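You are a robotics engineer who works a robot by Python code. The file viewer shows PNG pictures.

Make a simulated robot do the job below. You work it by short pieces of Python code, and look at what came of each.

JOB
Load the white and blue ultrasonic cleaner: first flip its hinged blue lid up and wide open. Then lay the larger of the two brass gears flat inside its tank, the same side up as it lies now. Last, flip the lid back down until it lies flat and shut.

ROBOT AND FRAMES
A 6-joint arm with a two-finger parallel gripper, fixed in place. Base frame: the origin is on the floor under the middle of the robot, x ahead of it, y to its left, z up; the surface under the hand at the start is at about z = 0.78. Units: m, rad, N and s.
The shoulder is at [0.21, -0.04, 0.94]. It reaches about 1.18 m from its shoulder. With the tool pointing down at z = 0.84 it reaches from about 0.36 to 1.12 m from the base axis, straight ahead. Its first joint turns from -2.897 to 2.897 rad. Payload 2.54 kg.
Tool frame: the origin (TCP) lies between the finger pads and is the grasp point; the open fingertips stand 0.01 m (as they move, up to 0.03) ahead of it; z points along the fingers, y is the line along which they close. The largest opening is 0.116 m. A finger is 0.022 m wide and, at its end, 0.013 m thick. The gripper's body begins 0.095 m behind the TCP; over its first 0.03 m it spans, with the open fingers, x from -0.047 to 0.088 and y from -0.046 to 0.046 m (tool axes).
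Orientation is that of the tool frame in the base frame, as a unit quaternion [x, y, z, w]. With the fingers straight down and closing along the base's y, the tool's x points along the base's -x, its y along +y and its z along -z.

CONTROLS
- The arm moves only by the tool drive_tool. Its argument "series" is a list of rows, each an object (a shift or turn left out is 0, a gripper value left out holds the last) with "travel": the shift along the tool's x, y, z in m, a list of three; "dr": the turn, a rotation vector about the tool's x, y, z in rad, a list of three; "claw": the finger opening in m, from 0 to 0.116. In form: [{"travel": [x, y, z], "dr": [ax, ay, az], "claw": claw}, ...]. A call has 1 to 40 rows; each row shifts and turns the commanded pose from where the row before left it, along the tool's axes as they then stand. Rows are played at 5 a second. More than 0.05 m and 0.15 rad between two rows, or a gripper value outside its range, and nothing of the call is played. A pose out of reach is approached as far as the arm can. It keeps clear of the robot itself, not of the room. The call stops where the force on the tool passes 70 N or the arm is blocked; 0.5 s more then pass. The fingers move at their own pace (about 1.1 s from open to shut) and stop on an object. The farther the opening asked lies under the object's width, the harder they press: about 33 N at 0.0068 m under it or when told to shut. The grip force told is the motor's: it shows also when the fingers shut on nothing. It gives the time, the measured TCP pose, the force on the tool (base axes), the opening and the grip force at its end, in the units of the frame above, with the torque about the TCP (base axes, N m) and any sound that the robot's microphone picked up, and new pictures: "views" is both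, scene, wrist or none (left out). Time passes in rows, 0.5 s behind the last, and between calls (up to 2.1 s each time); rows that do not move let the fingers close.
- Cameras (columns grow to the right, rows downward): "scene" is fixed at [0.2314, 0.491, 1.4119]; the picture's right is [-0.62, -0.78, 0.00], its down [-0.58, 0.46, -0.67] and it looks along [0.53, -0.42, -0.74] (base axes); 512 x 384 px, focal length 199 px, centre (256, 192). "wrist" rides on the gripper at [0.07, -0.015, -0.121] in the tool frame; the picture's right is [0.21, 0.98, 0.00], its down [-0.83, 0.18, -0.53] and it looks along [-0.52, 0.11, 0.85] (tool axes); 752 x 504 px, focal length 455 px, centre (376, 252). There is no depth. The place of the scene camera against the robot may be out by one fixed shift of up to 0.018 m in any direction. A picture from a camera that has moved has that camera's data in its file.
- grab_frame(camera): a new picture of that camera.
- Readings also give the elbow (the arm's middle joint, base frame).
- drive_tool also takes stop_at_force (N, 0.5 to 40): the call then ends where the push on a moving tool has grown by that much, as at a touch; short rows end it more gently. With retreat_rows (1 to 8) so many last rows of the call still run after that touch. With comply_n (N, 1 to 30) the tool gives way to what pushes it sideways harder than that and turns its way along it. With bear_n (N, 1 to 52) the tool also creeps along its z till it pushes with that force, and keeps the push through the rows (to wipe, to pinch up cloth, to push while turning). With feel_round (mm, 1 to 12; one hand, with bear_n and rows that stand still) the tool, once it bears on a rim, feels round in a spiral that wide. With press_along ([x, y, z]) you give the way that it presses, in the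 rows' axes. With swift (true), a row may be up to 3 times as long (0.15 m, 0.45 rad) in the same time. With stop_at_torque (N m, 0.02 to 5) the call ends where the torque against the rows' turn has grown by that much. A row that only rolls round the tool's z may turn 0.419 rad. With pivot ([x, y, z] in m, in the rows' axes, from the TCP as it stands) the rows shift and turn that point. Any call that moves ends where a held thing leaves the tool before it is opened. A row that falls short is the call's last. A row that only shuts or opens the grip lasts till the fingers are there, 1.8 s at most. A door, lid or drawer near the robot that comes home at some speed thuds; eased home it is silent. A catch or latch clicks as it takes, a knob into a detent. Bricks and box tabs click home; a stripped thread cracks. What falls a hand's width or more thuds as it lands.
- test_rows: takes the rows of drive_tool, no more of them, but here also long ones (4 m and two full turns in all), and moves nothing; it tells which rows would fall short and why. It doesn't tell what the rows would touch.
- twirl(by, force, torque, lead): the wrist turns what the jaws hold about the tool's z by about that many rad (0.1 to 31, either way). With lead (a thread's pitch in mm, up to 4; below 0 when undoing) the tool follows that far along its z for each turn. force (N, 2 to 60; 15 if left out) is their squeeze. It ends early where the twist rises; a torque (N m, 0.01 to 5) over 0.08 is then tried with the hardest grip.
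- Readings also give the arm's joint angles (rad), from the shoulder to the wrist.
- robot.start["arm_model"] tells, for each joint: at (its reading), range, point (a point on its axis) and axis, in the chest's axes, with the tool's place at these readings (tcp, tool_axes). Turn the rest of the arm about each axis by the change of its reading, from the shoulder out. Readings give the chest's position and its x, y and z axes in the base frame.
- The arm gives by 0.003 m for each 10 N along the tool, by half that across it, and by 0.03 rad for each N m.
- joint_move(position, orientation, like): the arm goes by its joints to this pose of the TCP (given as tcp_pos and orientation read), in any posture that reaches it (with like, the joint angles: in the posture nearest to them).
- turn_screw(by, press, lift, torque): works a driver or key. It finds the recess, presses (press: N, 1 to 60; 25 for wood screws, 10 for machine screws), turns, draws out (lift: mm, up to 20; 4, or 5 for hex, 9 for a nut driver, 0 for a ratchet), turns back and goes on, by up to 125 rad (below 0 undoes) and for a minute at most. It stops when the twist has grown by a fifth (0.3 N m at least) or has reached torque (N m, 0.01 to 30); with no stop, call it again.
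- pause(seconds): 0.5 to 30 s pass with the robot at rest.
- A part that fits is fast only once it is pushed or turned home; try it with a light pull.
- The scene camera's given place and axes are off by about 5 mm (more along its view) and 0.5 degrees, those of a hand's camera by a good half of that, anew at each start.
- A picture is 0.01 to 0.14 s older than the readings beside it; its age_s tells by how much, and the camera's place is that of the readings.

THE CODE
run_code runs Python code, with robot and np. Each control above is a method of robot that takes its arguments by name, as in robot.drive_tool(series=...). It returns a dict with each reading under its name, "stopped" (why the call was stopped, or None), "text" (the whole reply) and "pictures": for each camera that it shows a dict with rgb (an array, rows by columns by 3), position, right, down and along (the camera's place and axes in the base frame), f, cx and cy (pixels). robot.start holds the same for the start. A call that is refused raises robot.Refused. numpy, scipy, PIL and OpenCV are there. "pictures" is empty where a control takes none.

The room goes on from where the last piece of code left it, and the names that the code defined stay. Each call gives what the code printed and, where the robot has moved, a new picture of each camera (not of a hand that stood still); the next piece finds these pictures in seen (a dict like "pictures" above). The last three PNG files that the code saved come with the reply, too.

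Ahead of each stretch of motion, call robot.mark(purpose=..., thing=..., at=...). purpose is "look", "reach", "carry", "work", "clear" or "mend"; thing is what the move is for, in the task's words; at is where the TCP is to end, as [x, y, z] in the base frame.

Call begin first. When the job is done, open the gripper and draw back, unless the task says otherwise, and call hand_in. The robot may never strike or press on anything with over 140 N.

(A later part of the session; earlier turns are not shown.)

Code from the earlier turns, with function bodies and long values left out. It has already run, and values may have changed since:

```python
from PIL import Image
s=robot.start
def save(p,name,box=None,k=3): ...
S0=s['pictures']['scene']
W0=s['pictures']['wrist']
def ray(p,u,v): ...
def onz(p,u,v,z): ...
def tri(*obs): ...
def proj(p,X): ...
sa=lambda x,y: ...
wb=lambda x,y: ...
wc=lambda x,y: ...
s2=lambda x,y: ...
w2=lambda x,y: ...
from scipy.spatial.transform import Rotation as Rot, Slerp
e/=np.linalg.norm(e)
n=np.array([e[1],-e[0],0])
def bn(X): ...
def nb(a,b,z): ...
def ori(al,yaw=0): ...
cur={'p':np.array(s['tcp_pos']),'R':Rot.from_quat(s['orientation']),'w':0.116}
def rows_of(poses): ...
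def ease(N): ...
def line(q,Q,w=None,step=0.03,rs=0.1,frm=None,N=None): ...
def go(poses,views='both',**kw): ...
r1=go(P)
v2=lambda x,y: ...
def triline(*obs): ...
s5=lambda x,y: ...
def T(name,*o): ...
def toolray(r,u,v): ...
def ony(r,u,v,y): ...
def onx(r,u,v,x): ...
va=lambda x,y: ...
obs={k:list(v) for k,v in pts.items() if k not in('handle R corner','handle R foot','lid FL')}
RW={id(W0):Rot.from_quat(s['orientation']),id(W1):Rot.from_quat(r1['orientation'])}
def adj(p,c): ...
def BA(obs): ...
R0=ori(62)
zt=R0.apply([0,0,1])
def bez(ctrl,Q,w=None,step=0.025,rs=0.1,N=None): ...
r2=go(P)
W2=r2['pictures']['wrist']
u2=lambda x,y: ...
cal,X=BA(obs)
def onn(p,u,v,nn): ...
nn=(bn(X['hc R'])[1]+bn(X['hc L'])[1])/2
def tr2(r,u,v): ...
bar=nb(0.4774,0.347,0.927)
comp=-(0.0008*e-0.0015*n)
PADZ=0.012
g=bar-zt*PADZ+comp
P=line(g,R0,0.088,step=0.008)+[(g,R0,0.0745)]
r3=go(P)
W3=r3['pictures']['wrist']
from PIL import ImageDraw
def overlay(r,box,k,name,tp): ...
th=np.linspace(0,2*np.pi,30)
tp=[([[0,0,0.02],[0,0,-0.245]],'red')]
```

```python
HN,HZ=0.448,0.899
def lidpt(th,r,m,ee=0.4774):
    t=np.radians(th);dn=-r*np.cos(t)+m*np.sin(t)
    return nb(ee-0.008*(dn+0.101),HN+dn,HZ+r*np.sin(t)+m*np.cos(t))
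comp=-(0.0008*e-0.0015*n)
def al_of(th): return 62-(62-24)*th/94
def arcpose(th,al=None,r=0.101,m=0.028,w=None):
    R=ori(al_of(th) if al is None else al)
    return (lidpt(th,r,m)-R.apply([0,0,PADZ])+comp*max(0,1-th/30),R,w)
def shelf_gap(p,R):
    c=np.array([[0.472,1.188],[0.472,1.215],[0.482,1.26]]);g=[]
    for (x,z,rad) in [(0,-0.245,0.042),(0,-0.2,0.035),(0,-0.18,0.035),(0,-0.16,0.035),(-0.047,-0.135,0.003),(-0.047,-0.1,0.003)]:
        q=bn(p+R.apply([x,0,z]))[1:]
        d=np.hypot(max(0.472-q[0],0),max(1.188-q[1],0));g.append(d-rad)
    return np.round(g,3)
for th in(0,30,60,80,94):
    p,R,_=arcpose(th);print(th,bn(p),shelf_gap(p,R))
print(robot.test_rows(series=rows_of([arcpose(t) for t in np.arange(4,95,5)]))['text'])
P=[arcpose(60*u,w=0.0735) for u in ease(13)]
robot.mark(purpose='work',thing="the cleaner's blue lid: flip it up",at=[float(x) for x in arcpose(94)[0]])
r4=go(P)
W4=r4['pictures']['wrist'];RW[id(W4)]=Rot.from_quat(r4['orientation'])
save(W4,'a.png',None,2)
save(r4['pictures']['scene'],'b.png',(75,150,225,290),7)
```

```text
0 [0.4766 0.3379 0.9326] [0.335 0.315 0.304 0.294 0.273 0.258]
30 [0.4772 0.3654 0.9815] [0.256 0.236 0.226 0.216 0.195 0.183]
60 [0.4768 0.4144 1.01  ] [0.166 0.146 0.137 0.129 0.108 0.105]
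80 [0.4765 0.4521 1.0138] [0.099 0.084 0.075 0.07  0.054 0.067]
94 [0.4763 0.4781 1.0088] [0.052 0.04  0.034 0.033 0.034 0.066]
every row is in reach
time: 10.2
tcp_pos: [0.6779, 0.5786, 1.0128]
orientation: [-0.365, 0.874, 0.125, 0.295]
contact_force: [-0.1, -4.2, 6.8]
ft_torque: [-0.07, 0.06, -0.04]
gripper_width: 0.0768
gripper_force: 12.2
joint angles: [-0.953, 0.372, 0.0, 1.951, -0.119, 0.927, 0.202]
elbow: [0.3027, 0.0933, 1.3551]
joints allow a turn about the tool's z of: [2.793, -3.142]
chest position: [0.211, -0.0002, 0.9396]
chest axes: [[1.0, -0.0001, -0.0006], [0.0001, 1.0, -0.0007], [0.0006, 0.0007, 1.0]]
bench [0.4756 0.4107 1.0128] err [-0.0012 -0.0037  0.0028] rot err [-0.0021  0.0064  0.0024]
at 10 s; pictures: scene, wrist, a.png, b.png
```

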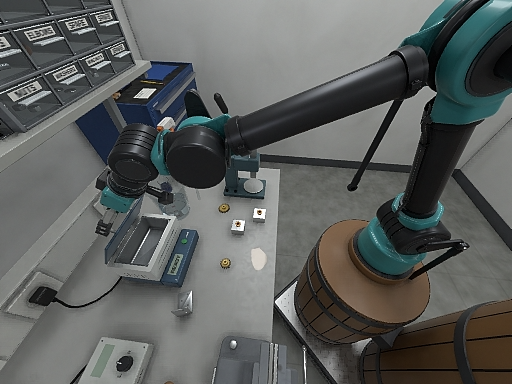

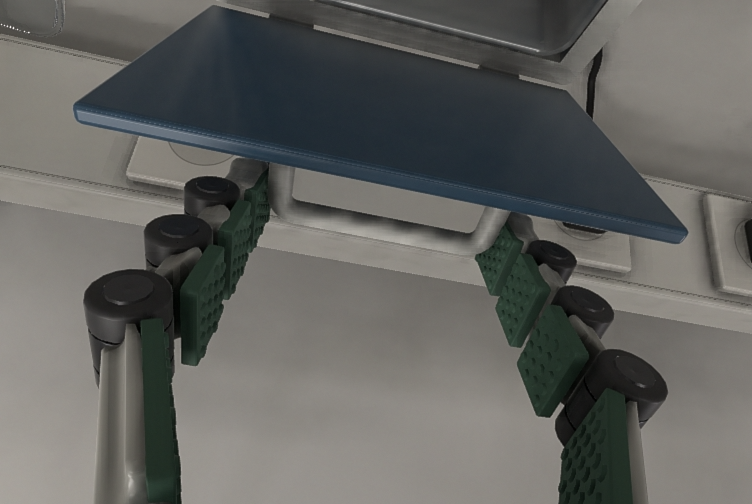

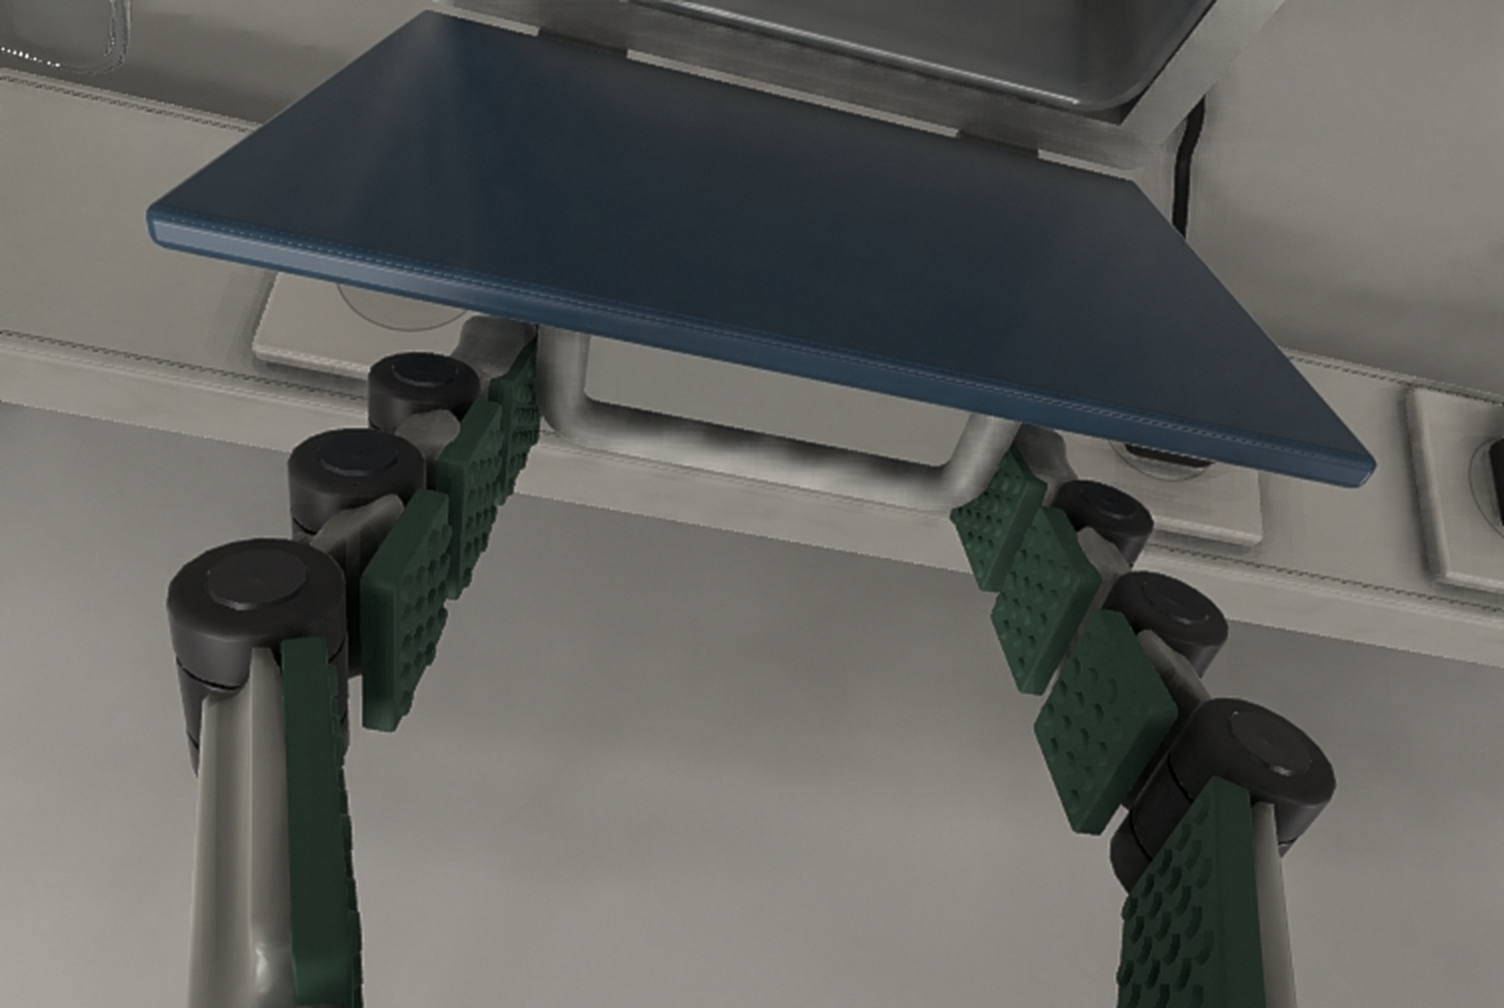

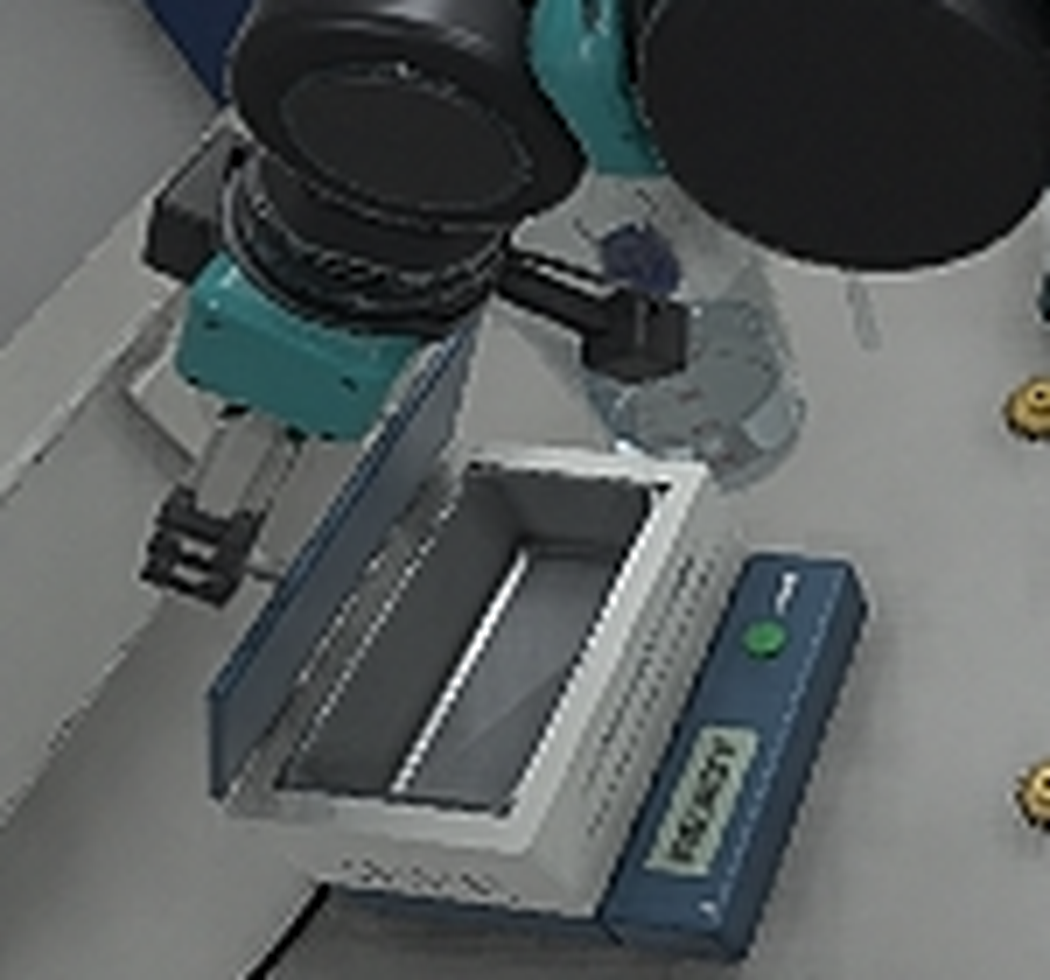

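```python
def one(p,u,v,ee):
    o,d=ray(adj(p,cal),u,v);return bn(o+d*(ee-bn(o)[0])/(d@e))
def pair(p,a,b,width=0.1671):
    # two points on a line parallel to the lid's axis, known distance
    q=adj(p,cal);o,d1=ray(q,*a);_,d2=ray(q,*b);ax=e+0.012*n
    t=np.linalg.lstsq(np.array([-d1,d2]).T,ax*width,rcond=None)[0]
    return bn(o+d1*t[0]),bn(o+d2*t[1])
h=lambda x,y:(x/2,y/2)
print('closed top front',pair(W3,h(201,157),h(1345,399)),'bottom front',pair(W3,h(205,123),h(1347,369)))
print('closed top front',pair(W2,h(294,126),h(1243,332)))
print('60 top front',pair(W4,h(152,243),h(1366,487)),'bottom front',pair(W4,h(146,209),h(1377,463)),'bottom back',pair(W4,h(424,10),h(1133,181)))
S4=r4['pictures']['scene']
def sz(p,u,v,z): return bn(onz(adj(p,cal),u,v,z))
for k,(x,y) in {'BR':(468,463),'FR':(668,487),'FL':(512,815),'BL':(275,788),'body FR':(706,465),'body FL':(527,852)}.items(): print('rim',k,sz(S4,75+x/7,150+y/7,0.895))
for z in(0.82,0.83,0.84,0.85):print(z,sz(S4,75+527/7,150+551/7,z))
print('rim BL wrist',sz(W4,1122/2,124/2,0.895))
```

```text
closed top front (array([0.3944, 0.3285, 0.9013]), array([0.5615, 0.3304, 0.9009])) bottom front (array([0.394 , 0.329 , 0.8968]), array([0.5611, 0.3309, 0.8963]))
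closed top front (array([0.3945, 0.3283, 0.9011]), array([0.5616, 0.3302, 0.9006]))
60 top front (array([0.3952, 0.3891, 1.001 ]), array([0.5623, 0.3909, 1.0006])) bottom front (array([0.3948, 0.3862, 0.9982]), array([0.5619, 0.388 , 0.998 ])) bottom back (array([0.3943, 0.4435, 0.9001]), array([0.5614, 0.4453, 0.8998]))
rim BR [0.4032 0.4336 0.895 ]
rim FR [0.4063 0.3393 0.895 ]
rim FL [0.5528 0.3398 0.895 ]
rim BL [0.5524 0.4335 0.895 ]
rim body FR [0.3932 0.327  0.895 ]
rim body FL [0.5653 0.328  0.895 ]
0.82 [0.4031 0.4372 0.82  ]
0.83 [0.4086 0.4304 0.83  ]
0.84 [0.414  0.4237 0.84  ]
0.85 [0.4195 0.4169 0.85  ]
rim BL wrist [0.5522 0.4343 0.895 ]
at 10 s; pictures: none, as the robot has not moved
```

```python
HN,HZ=0.4468,0.8985
P=[]
for u in ease(10):
    th=60+36*u
    P.append(arcpose(th,al=al_of(60)+(24.5-al_of(60))*u,r=0.1035+0.002*u,m=0.0285))
print(bn(cur['p']),[bn(p[0]) for p in P[:2]],bn(P[-1][0]),shelf_gap(*P[-1][:2]))
r5=go(P,stop_at_force=12)
W5=r5['pictures']['wrist'];RW[id(W5)]=Rot.from_quat(r5['orientation'])
save(W5,'a.png',None,2)
save(r5['pictures']['scene'],'b.png',(25,110,205,290),6)
```

```text
[0.4768 0.4144 1.01  ] [array([0.4768, 0.4165, 1.0131]), array([0.4767, 0.4223, 1.0144])] [0.4763 0.4812 1.0114] [0.05  0.039 0.032 0.03  0.032 0.063]
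time: 13.4
tcp_pos: [0.7283, 0.6286, 1.0124]
orientation: [-0.375, 0.903, 0.083, 0.193]
contact_force: [2.6, -1.2, 3.8]
ft_torque: [0.1, 0.09, -0.02]
gripper_width: 0.0762
gripper_force: 12.1
joint angles: [-0.927, 0.607, 0.0, 1.744, -0.056, 1.148, 0.154]
elbow: [0.3606, 0.1624, 1.3054]
joints allow a turn about the tool's z of: [2.793, -3.142]
chest position: [0.2102, 0.0006, 0.9387]
chest axes: [[1.0, 0.0, -0.0008], [0.0, 1.0, -0.0013], [0.0008, 0.0013, 1.0]]
bench [0.4748 0.4816 1.0124] err [-0.0015  0.0005  0.001 ] rot err [-0.0028  0.0043  0.0063]
at 13 s; pictures: scene, wrist, a.png, b.png
```

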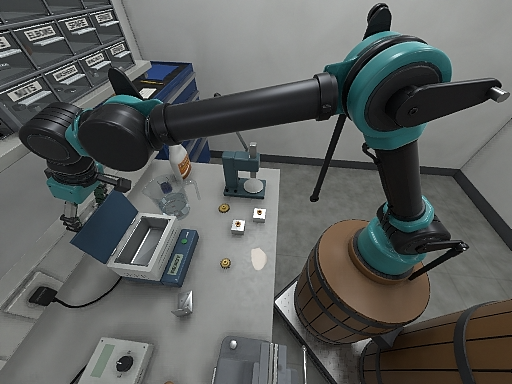

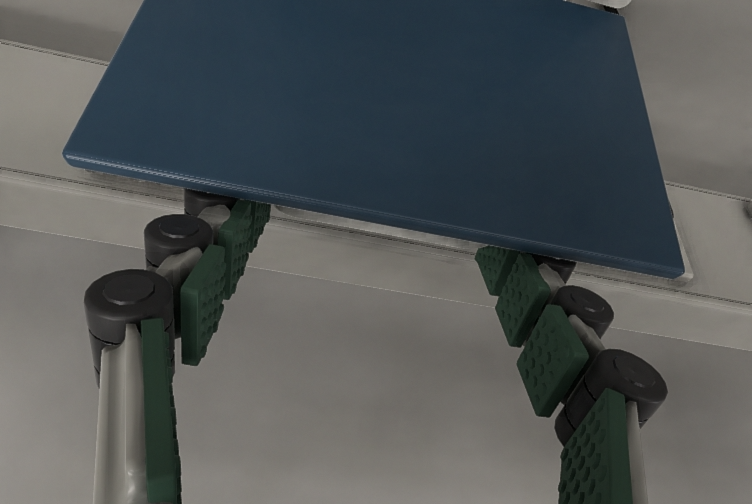

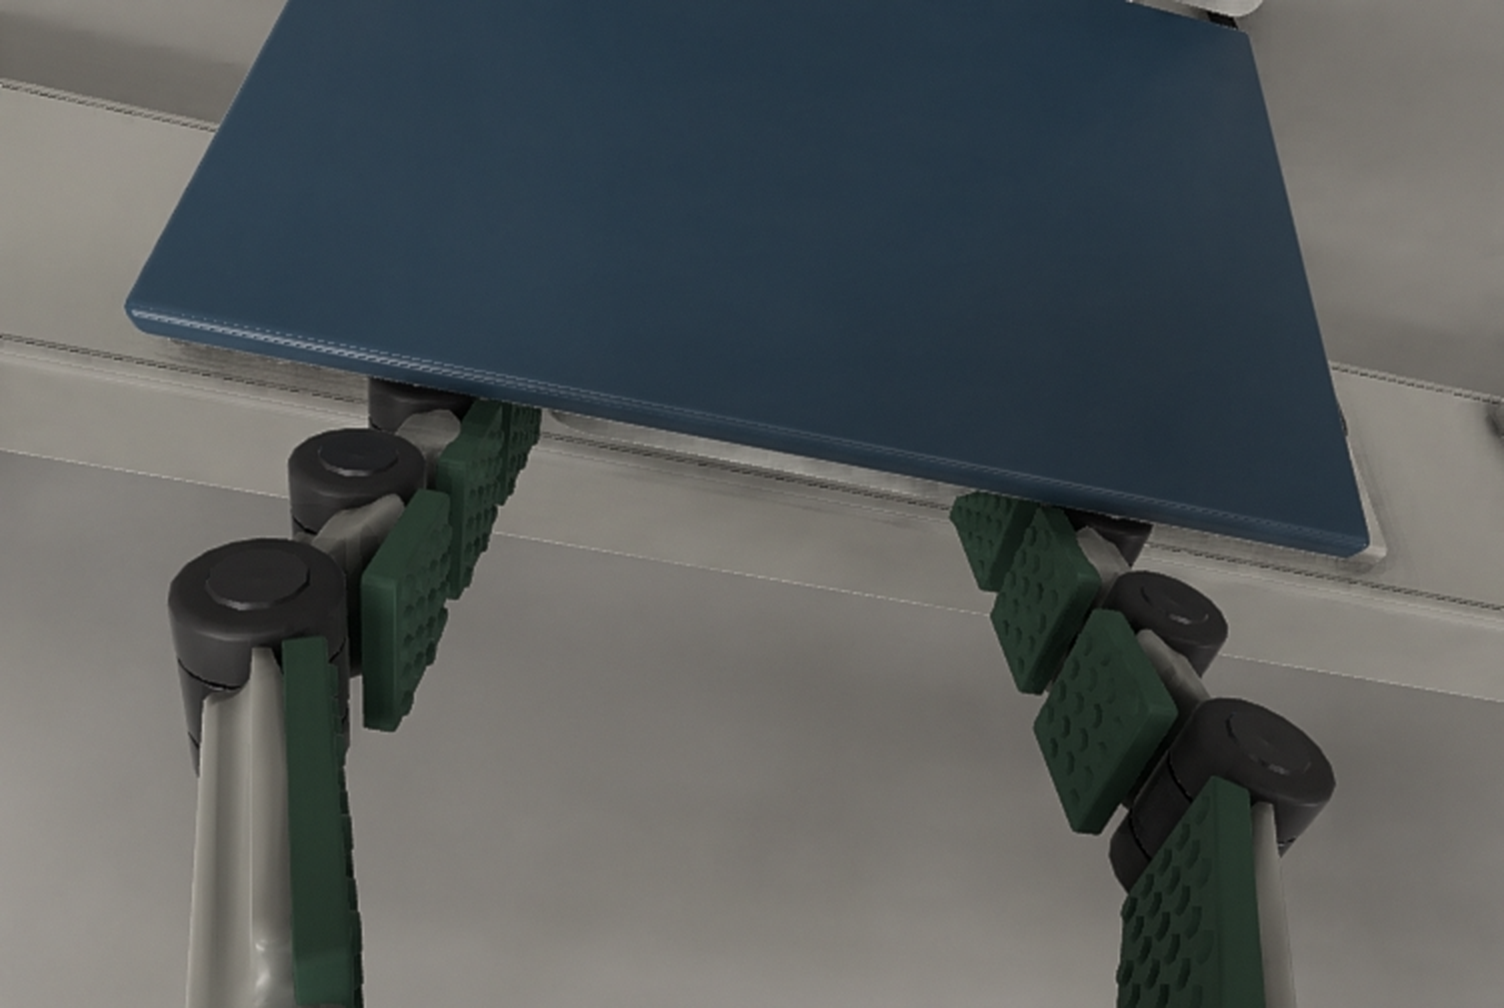

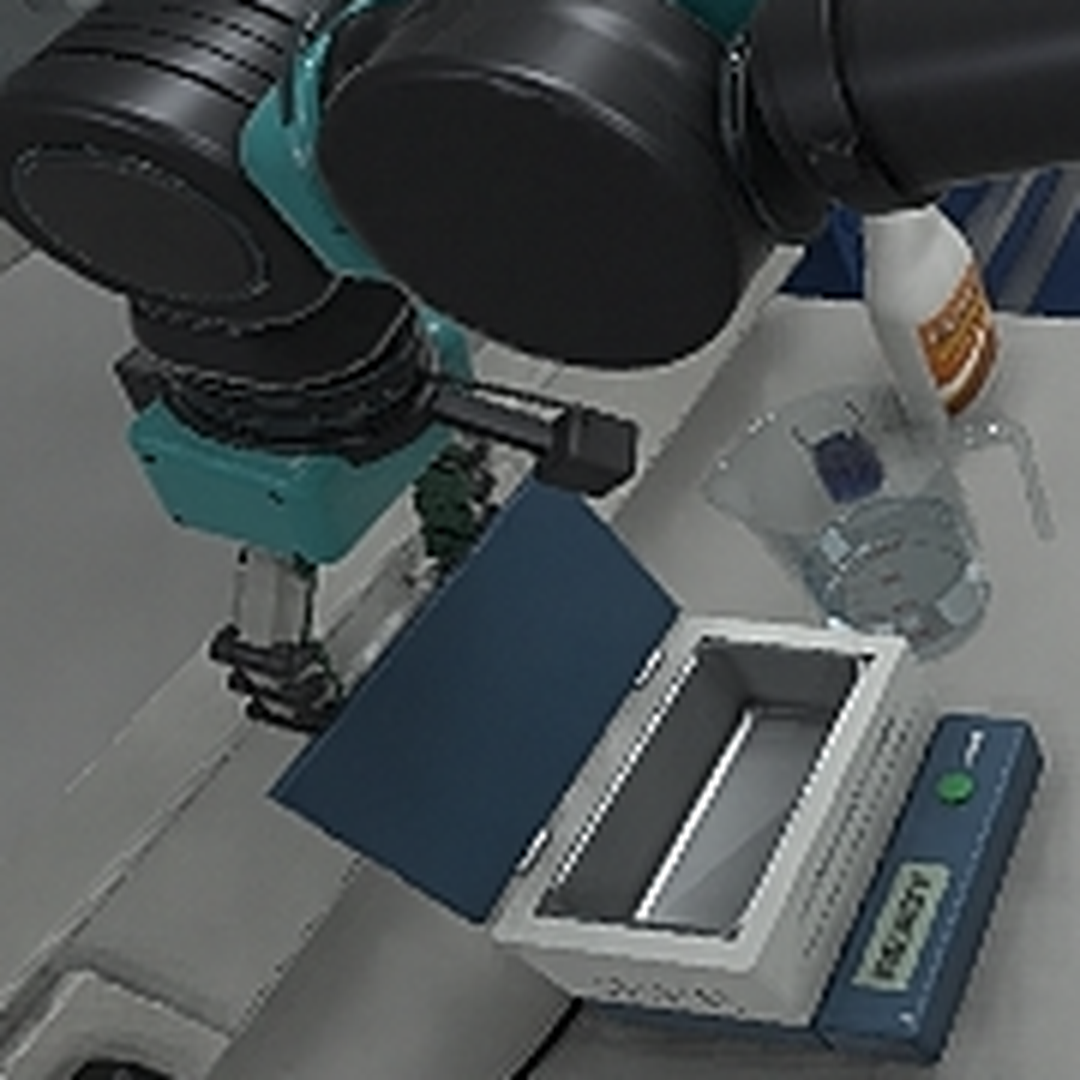

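```python
def lidang(q):
    c=(q[0]+q[1])/2;return np.degrees(np.arctan2(c[2]-HZ,-(c[1]-HN))),np.hypot(c[2]-HZ,c[1]-HN)
def intool(r,b):
    return Rot.from_quat(r['orientation']).inv().apply(nb(*b)-np.array(r['tcp_pos']))
qb=pair(W5,h(124,303),h(1368,544));qt=pair(W5,h(137,329),h(1355,557))
print(qb,lidang(qb),qt,lidang(qt))
print('edge in tool',intool(r5,qt[0]),intool(r5,qt[1]))
thl=lidang(qb)[0]+0.9
print(thl,'bar in tool',intool(r5,bn(lidpt(thl,0.0998,0.0288))))
```

```text
(array([0.3938, 0.4581, 1.0147]), array([0.5609, 0.4603, 1.0149])) (np.float64(96.09797193424899), np.float64(0.11699376191355589)) (array([0.3943, 0.4618, 1.0154]), array([0.5614, 0.4636, 1.0152])) (np.float64(97.73421382180992), np.float64(0.11786280117230445))
edge in tool [ 0.0164 -0.0805 -0.0111] [ 0.0159  0.0866 -0.0097]
96.997971934249 bar in tool [0.0022 0.0014 0.0192]
at 13 s; pictures: none, as the robot has not moved
```

```python
R5=Rot.from_quat(r5['orientation']);p5=np.array(r5['tcp_pos'])
cw=lidpt(97,0.0998,0.0228);ct=R5.inv().apply(cw-p5);print(ct)
def cpose(th,al,w=None,base=(cur['p'].copy(),cur['R'],97)):
    R=ori(al);p0,Rb,t0=base
    return (p0+Rb.apply(ct)+(lidpt(th,0.0998,0.0228)-lidpt(t0,0.0998,0.0228))-R.apply(ct),R,w)
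P=[cpose(97+8.5*u,24.5-0.7*u) for u in np.arange(1,11)/10]
print(bn(P[-1][0]),shelf_gap(*P[-1][:2]))
robot.mark(purpose='work',thing="the cleaner's blue lid: flip it wide open",at=[float(x) for x in P[-1][0]])
r6=go(P,stop_at_force=4)
W6=r6['pictures']['wrist'];RW[id(W6)]=Rot.from_quat(r6['orientation'])
save(W6,'a.png',None,2)
save(r6['pictures']['scene'],'b.png',(0,90,200,290),5)
```

```text
[0.0073 0.0015 0.016 ]
[0.4762 0.4953 1.0052] [0.034 0.022 0.018 0.02  0.037 0.069]
time: 15.2
tcp_pos: [0.7324, 0.6324, 1.0094]
orientation: [-0.375, 0.903, 0.084, 0.192]
contact_force: [1.7, 0.3, 2.5]
ft_torque: [-0.09, -0.1, -0.28]
gripper_width: 0.0762
gripper_force: 12.2
joint angles: [-0.925, 0.623, 0.0, 1.738, -0.054, 1.148, 0.15]
elbow: [0.3646, 0.1642, 1.3011]
joints allow a turn about the tool's z of: [2.793, -3.142]
chest position: [0.2101, 0.0007, 0.9387]
chest axes: [[1.0, 0.0, -0.0008], [0.0, 1.0, -0.0014], [0.0008, 0.0014, 1.0]]
stopped in row 6: the force on the tool changed by as much as was asked; the commanded pose now lies on the row's line, as far along as the tool got
bench [0.4745 0.4872 1.0094] err [-0.0017 -0.008   0.0042] rot err [-0.0054 -0.0068  0.0068]
at 15 s; pictures: scene, wrist, a.png, b.png
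```

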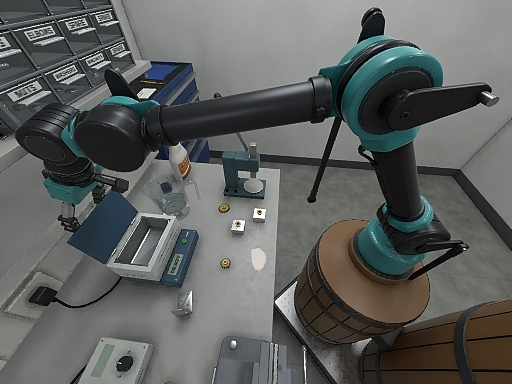

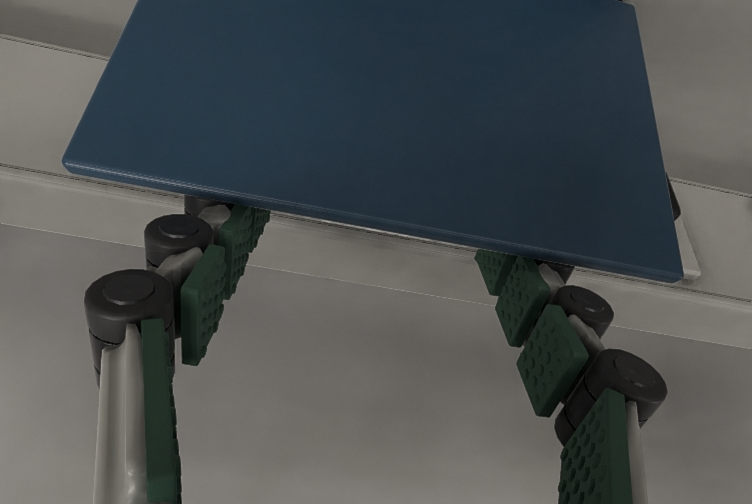

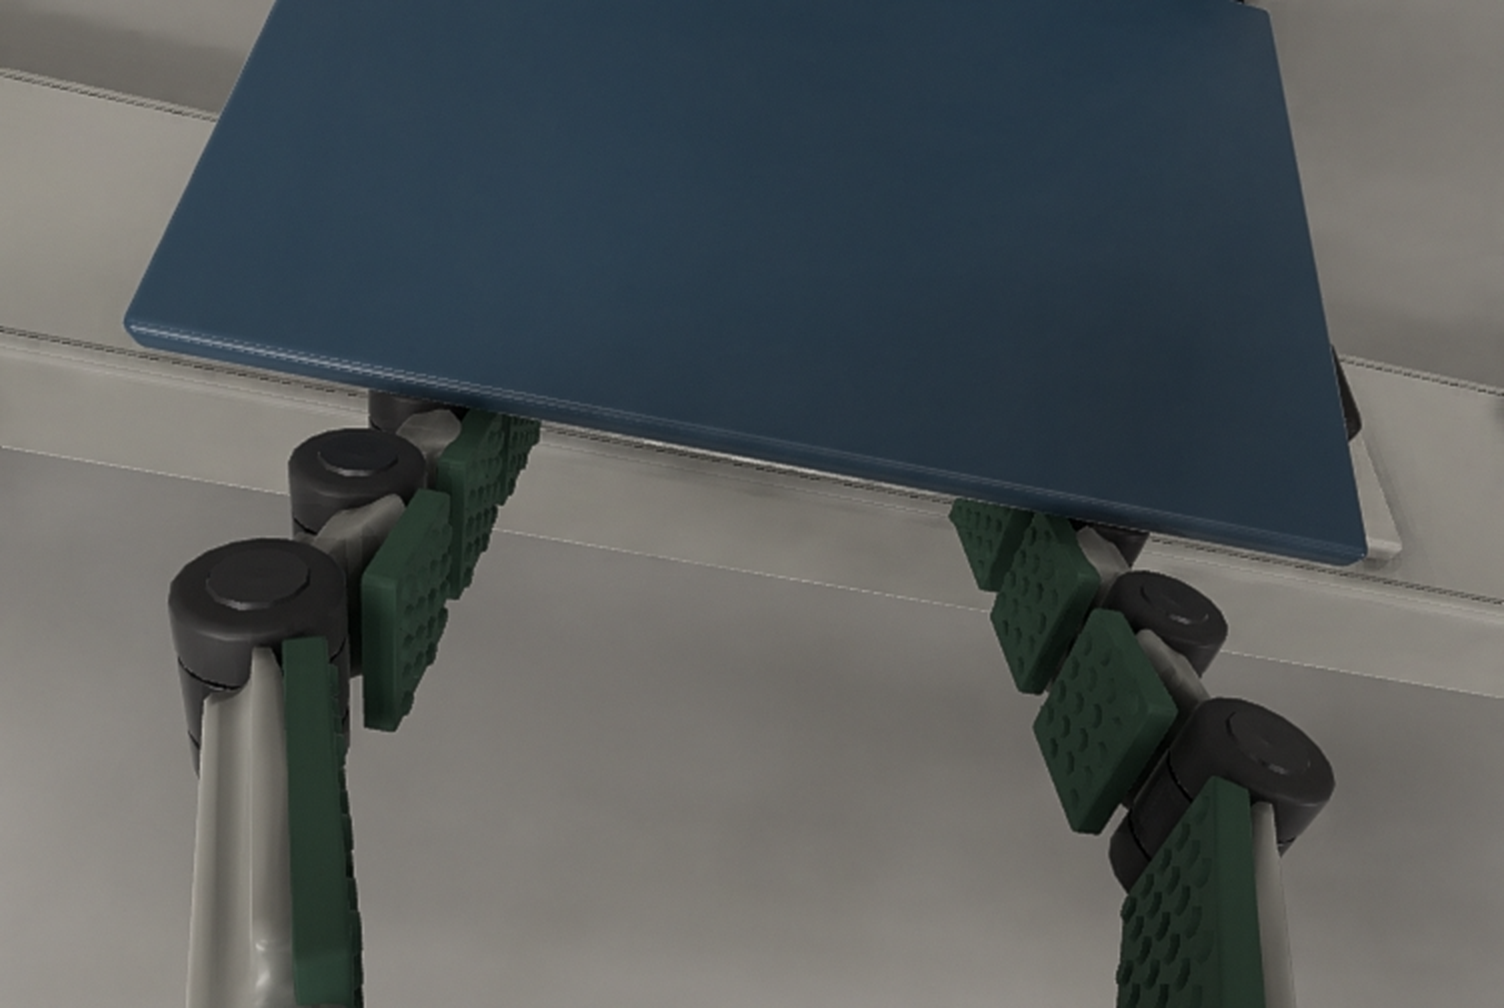

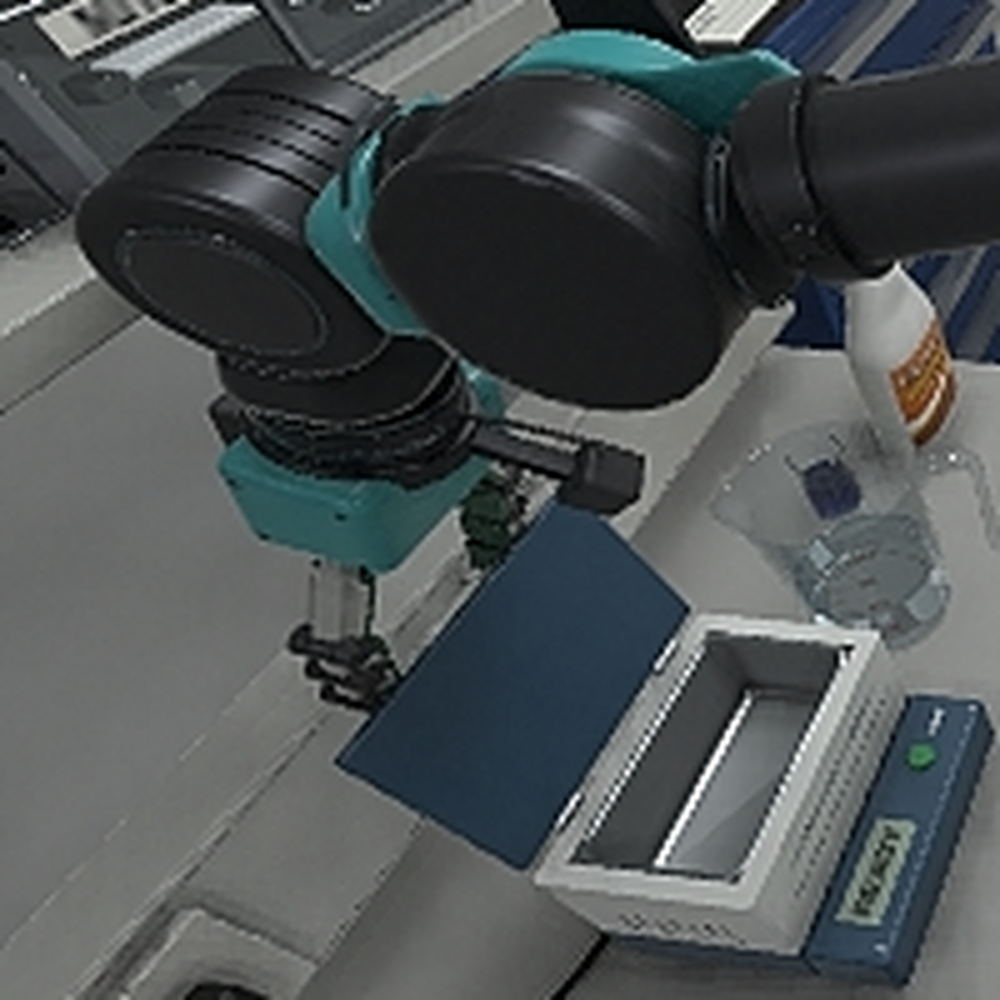

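```python
qb=pair(W6,h(123,320),h(1367,551));qt=pair(W6,h(137,345),h(1355,564))
print(qb,lidang(qb),qt,lidang(qt))
print('edge in tool',intool(r6,qt[0]),intool(r6,qt[1]))
thl=lidang(qb)[0]+0.9
print(thl,'bar in tool',intool(r6,bn(lidpt(thl,0.0998,0.0288))))
for r in (r3,r4,r5,r6):
    F=np.array(r['contact_force']);Tq=np.array(r['ft_torque']);print([round(x,2) for x in (F@e,F@n,F[2])],[round(x,2) for x in (Tq@e,Tq@n,Tq[2])])
# has the cleaner moved?
a=np.asarray(S0['rgb']).astype(float);b=np.asarray(r6['pictures']['scene']['rgb']).astype(float)
import cv2
print(cv2.phaseCorrelate(a[225:290,160:205].mean(2),b[225:290,160:205].mean(2)))
save(W6,'a.png',(130,150,330,290),6);save(W6,'b.png',(450,210,650,350),6)
```

```text
(array([0.3935, 0.4655, 1.0138]), array([0.5606, 0.4674, 1.0136])) (np.float64(99.68385690942536), np.float64(0.11685564264964787)) (array([0.3942, 0.4691, 1.0144]), array([0.5613, 0.4706, 1.0138])) (np.float64(101.26345067098968), np.float64(0.11790127059411347))
edge in tool [ 0.014  -0.0804 -0.0125] [ 0.014   0.0867 -0.0104]
100.58385690942536 bar in tool [0.0018 0.0016 0.0191]
[np.float64(-1.06), np.float64(0.35), np.float64(0.8)] [np.float64(-0.03), np.float64(0.04), np.float64(-0.1)]
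[np.float64(-2.88), np.float64(-3.06), np.float64(6.8)] [np.float64(0.09), np.float64(-0.01), np.float64(-0.04)]
[np.float64(-2.69), np.float64(0.97), np.float64(3.8)] [np.float64(-0.01), np.float64(0.13), np.float64(-0.02)]
[np.float64(-1.0), np.float64(1.41), np.float64(2.5)] [np.float64(-0.01), np.float64(-0.13), np.float64(-0.28)]
((0.403750704538524, 0.18942373176265903), 0.6342632702349275)
at 15 s; pictures: a.png, b.png
```

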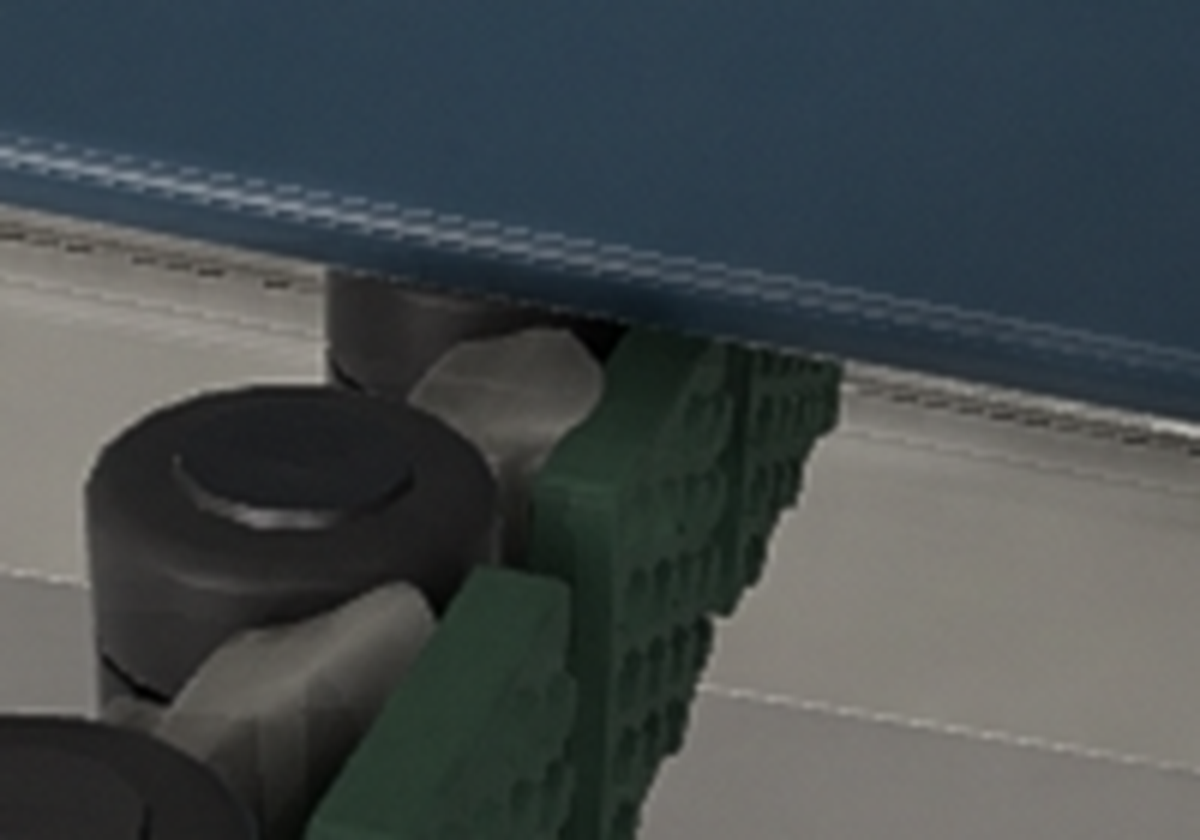

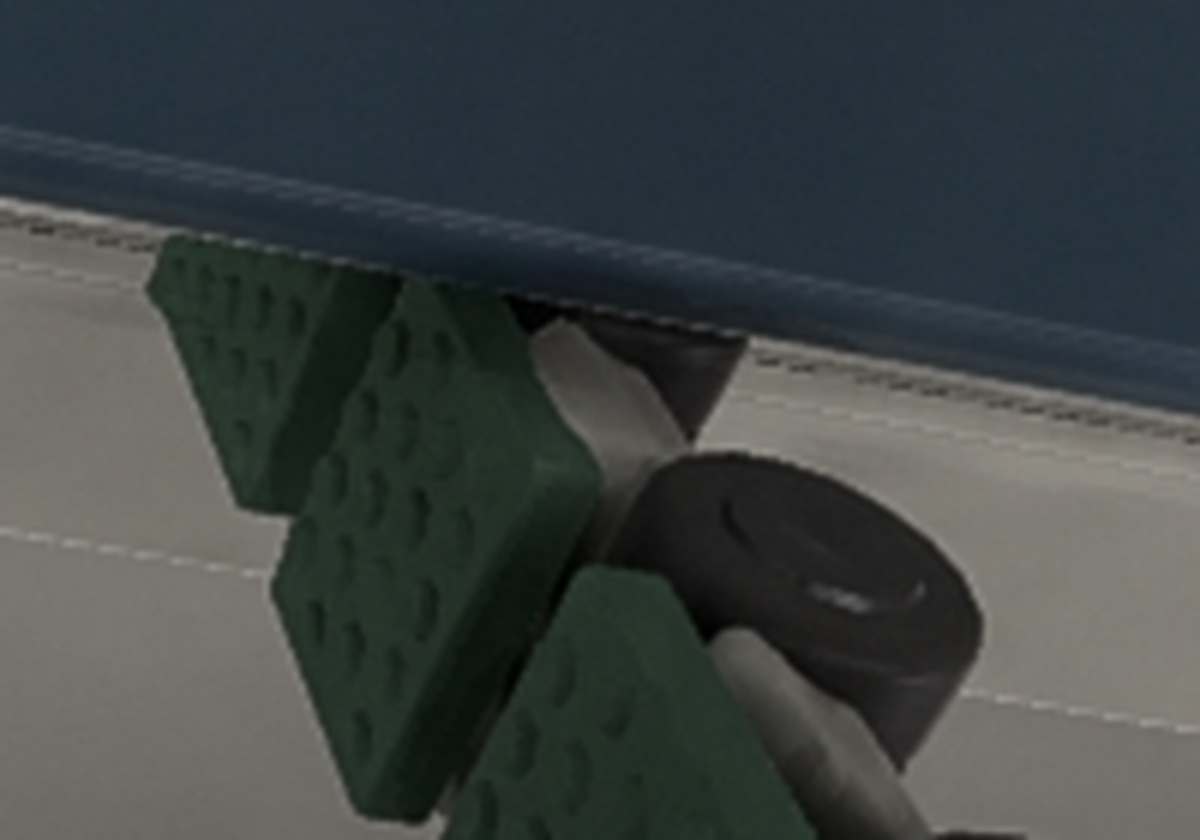

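```python
edge=nb(0.4765,0.4699,1.0141)
et=cur['R'].inv().apply(edge-cur['p']);print(et)
def edgepose(al,x,z,w=None,edge=edge,y=et[1]):
    R=ori(al);return (edge-R.apply([x,y,z]),R,w)
P=[(cur['p'],cur['R'],0.092)]
for u in ease(7):
    P.append(edgepose(24.3+12*u,et[0]+0.005*min(1,2*u),et[2]+0.052*u,0.092))
for p,R,_ in P:print(bn(p),shelf_gap(p,R))
robot.mark(purpose='clear',thing="the cleaner's blue lid, standing open",at=[float(x) for x in P[-1][0]])
r7=go(P)
W7=r7['pictures']['wrist'];RW[id(W7)]=Rot.from_quat(r7['orientation'])
save(W7,'a.png',None,2)
save(r7['pictures']['scene'],'b.png',(30,140,210,290),6)
```

```text
[ 0.0139  0.002  -0.0114]
[0.4745 0.4872 1.0094] [0.043 0.032 0.025 0.025 0.033 0.065]
[0.4745 0.4861 1.0147] [0.049 0.037 0.029 0.027 0.028 0.06 ]
[0.4745 0.4839 1.0224] [0.058 0.044 0.035 0.03  0.022 0.052]
[0.4745 0.4808 1.0315] [0.069 0.054 0.044 0.036 0.019 0.043]
[0.4745 0.4759 1.0405] [0.082 0.065 0.055 0.045 0.024 0.036]
[0.4745 0.4701 1.0481] [0.095 0.077 0.066 0.055 0.034 0.032]
[0.4745 0.4648 1.0541] [0.106 0.087 0.076 0.064 0.043 0.033]
[0.4745 0.4611 1.058 ] [0.114 0.094 0.082 0.071 0.05  0.036]
time: 17.6
tcp_pos: [0.7123, 0.6137, 1.0564]
orientation: [-0.368, 0.876, 0.118, 0.287]
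contact_force: [-0.4, 0.2, 0.5]
ft_torque: [0.03, 0.0, 0.0]
gripper_width: 0.0918
gripper_force: 0.0
joint angles: [-0.942, 0.45, 0.0, 1.785, -0.112, 0.948, 0.183]
elbow: [0.3238, 0.1155, 1.3424]
joints allow a turn about the tool's z of: [2.793, -3.142]
chest position: [0.2101, 0.0006, 0.9387]
chest axes: [[1.0, 0.0, -0.0008], [0.0, 1.0, -0.0013], [0.0008, 0.0013, 1.0]]
bench [0.4757 0.4598 1.0564] err [ 0.0012 -0.0013 -0.0016] rot err [ 0.003   0.0022 -0.0035]
at 18 s; pictures: scene, wrist, a.png, b.png
```

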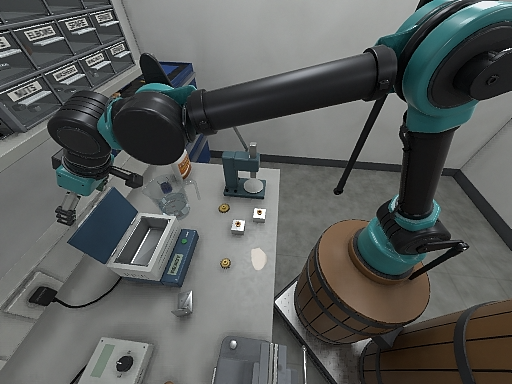

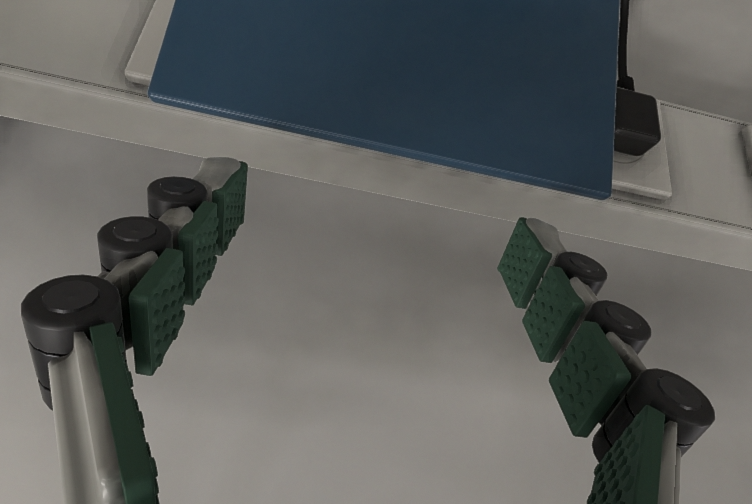

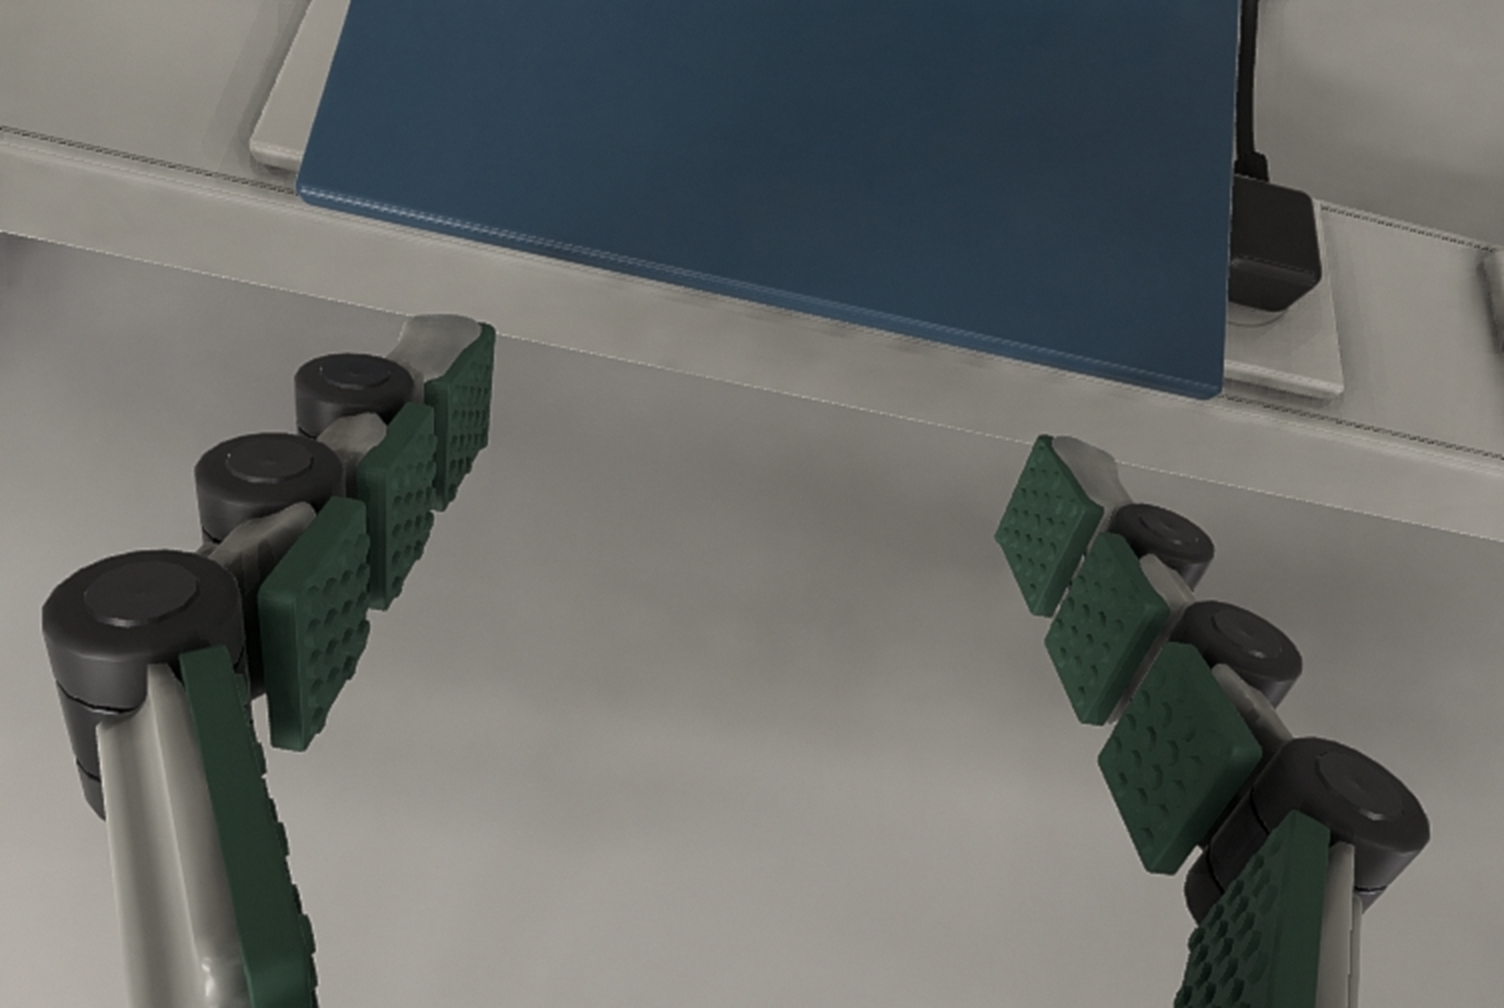

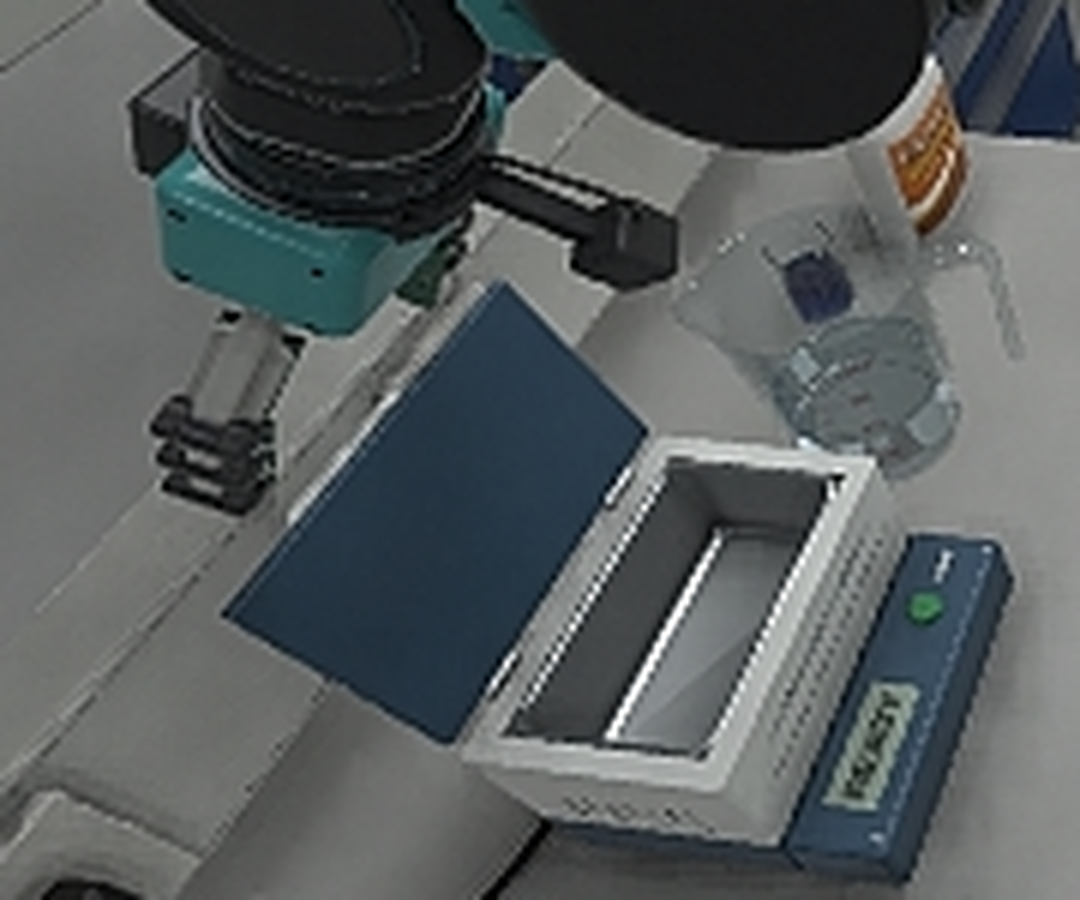

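```python
qb=pair(W7,h(296,186),h(1222,388));print(qb,lidang(qb))
S7=r7['pictures']['scene']
save(S7,'a.png',(195,80,285,225),8)
save(W0,'b.png',(80,180,400,504),4)
```

```text
(array([0.394 , 0.4647, 1.0149]), array([0.5611, 0.4662, 1.0142])) (np.float64(99.13370211690206), np.float64(0.11751765995612207))
at 18 s; pictures: a.png, b.png
```

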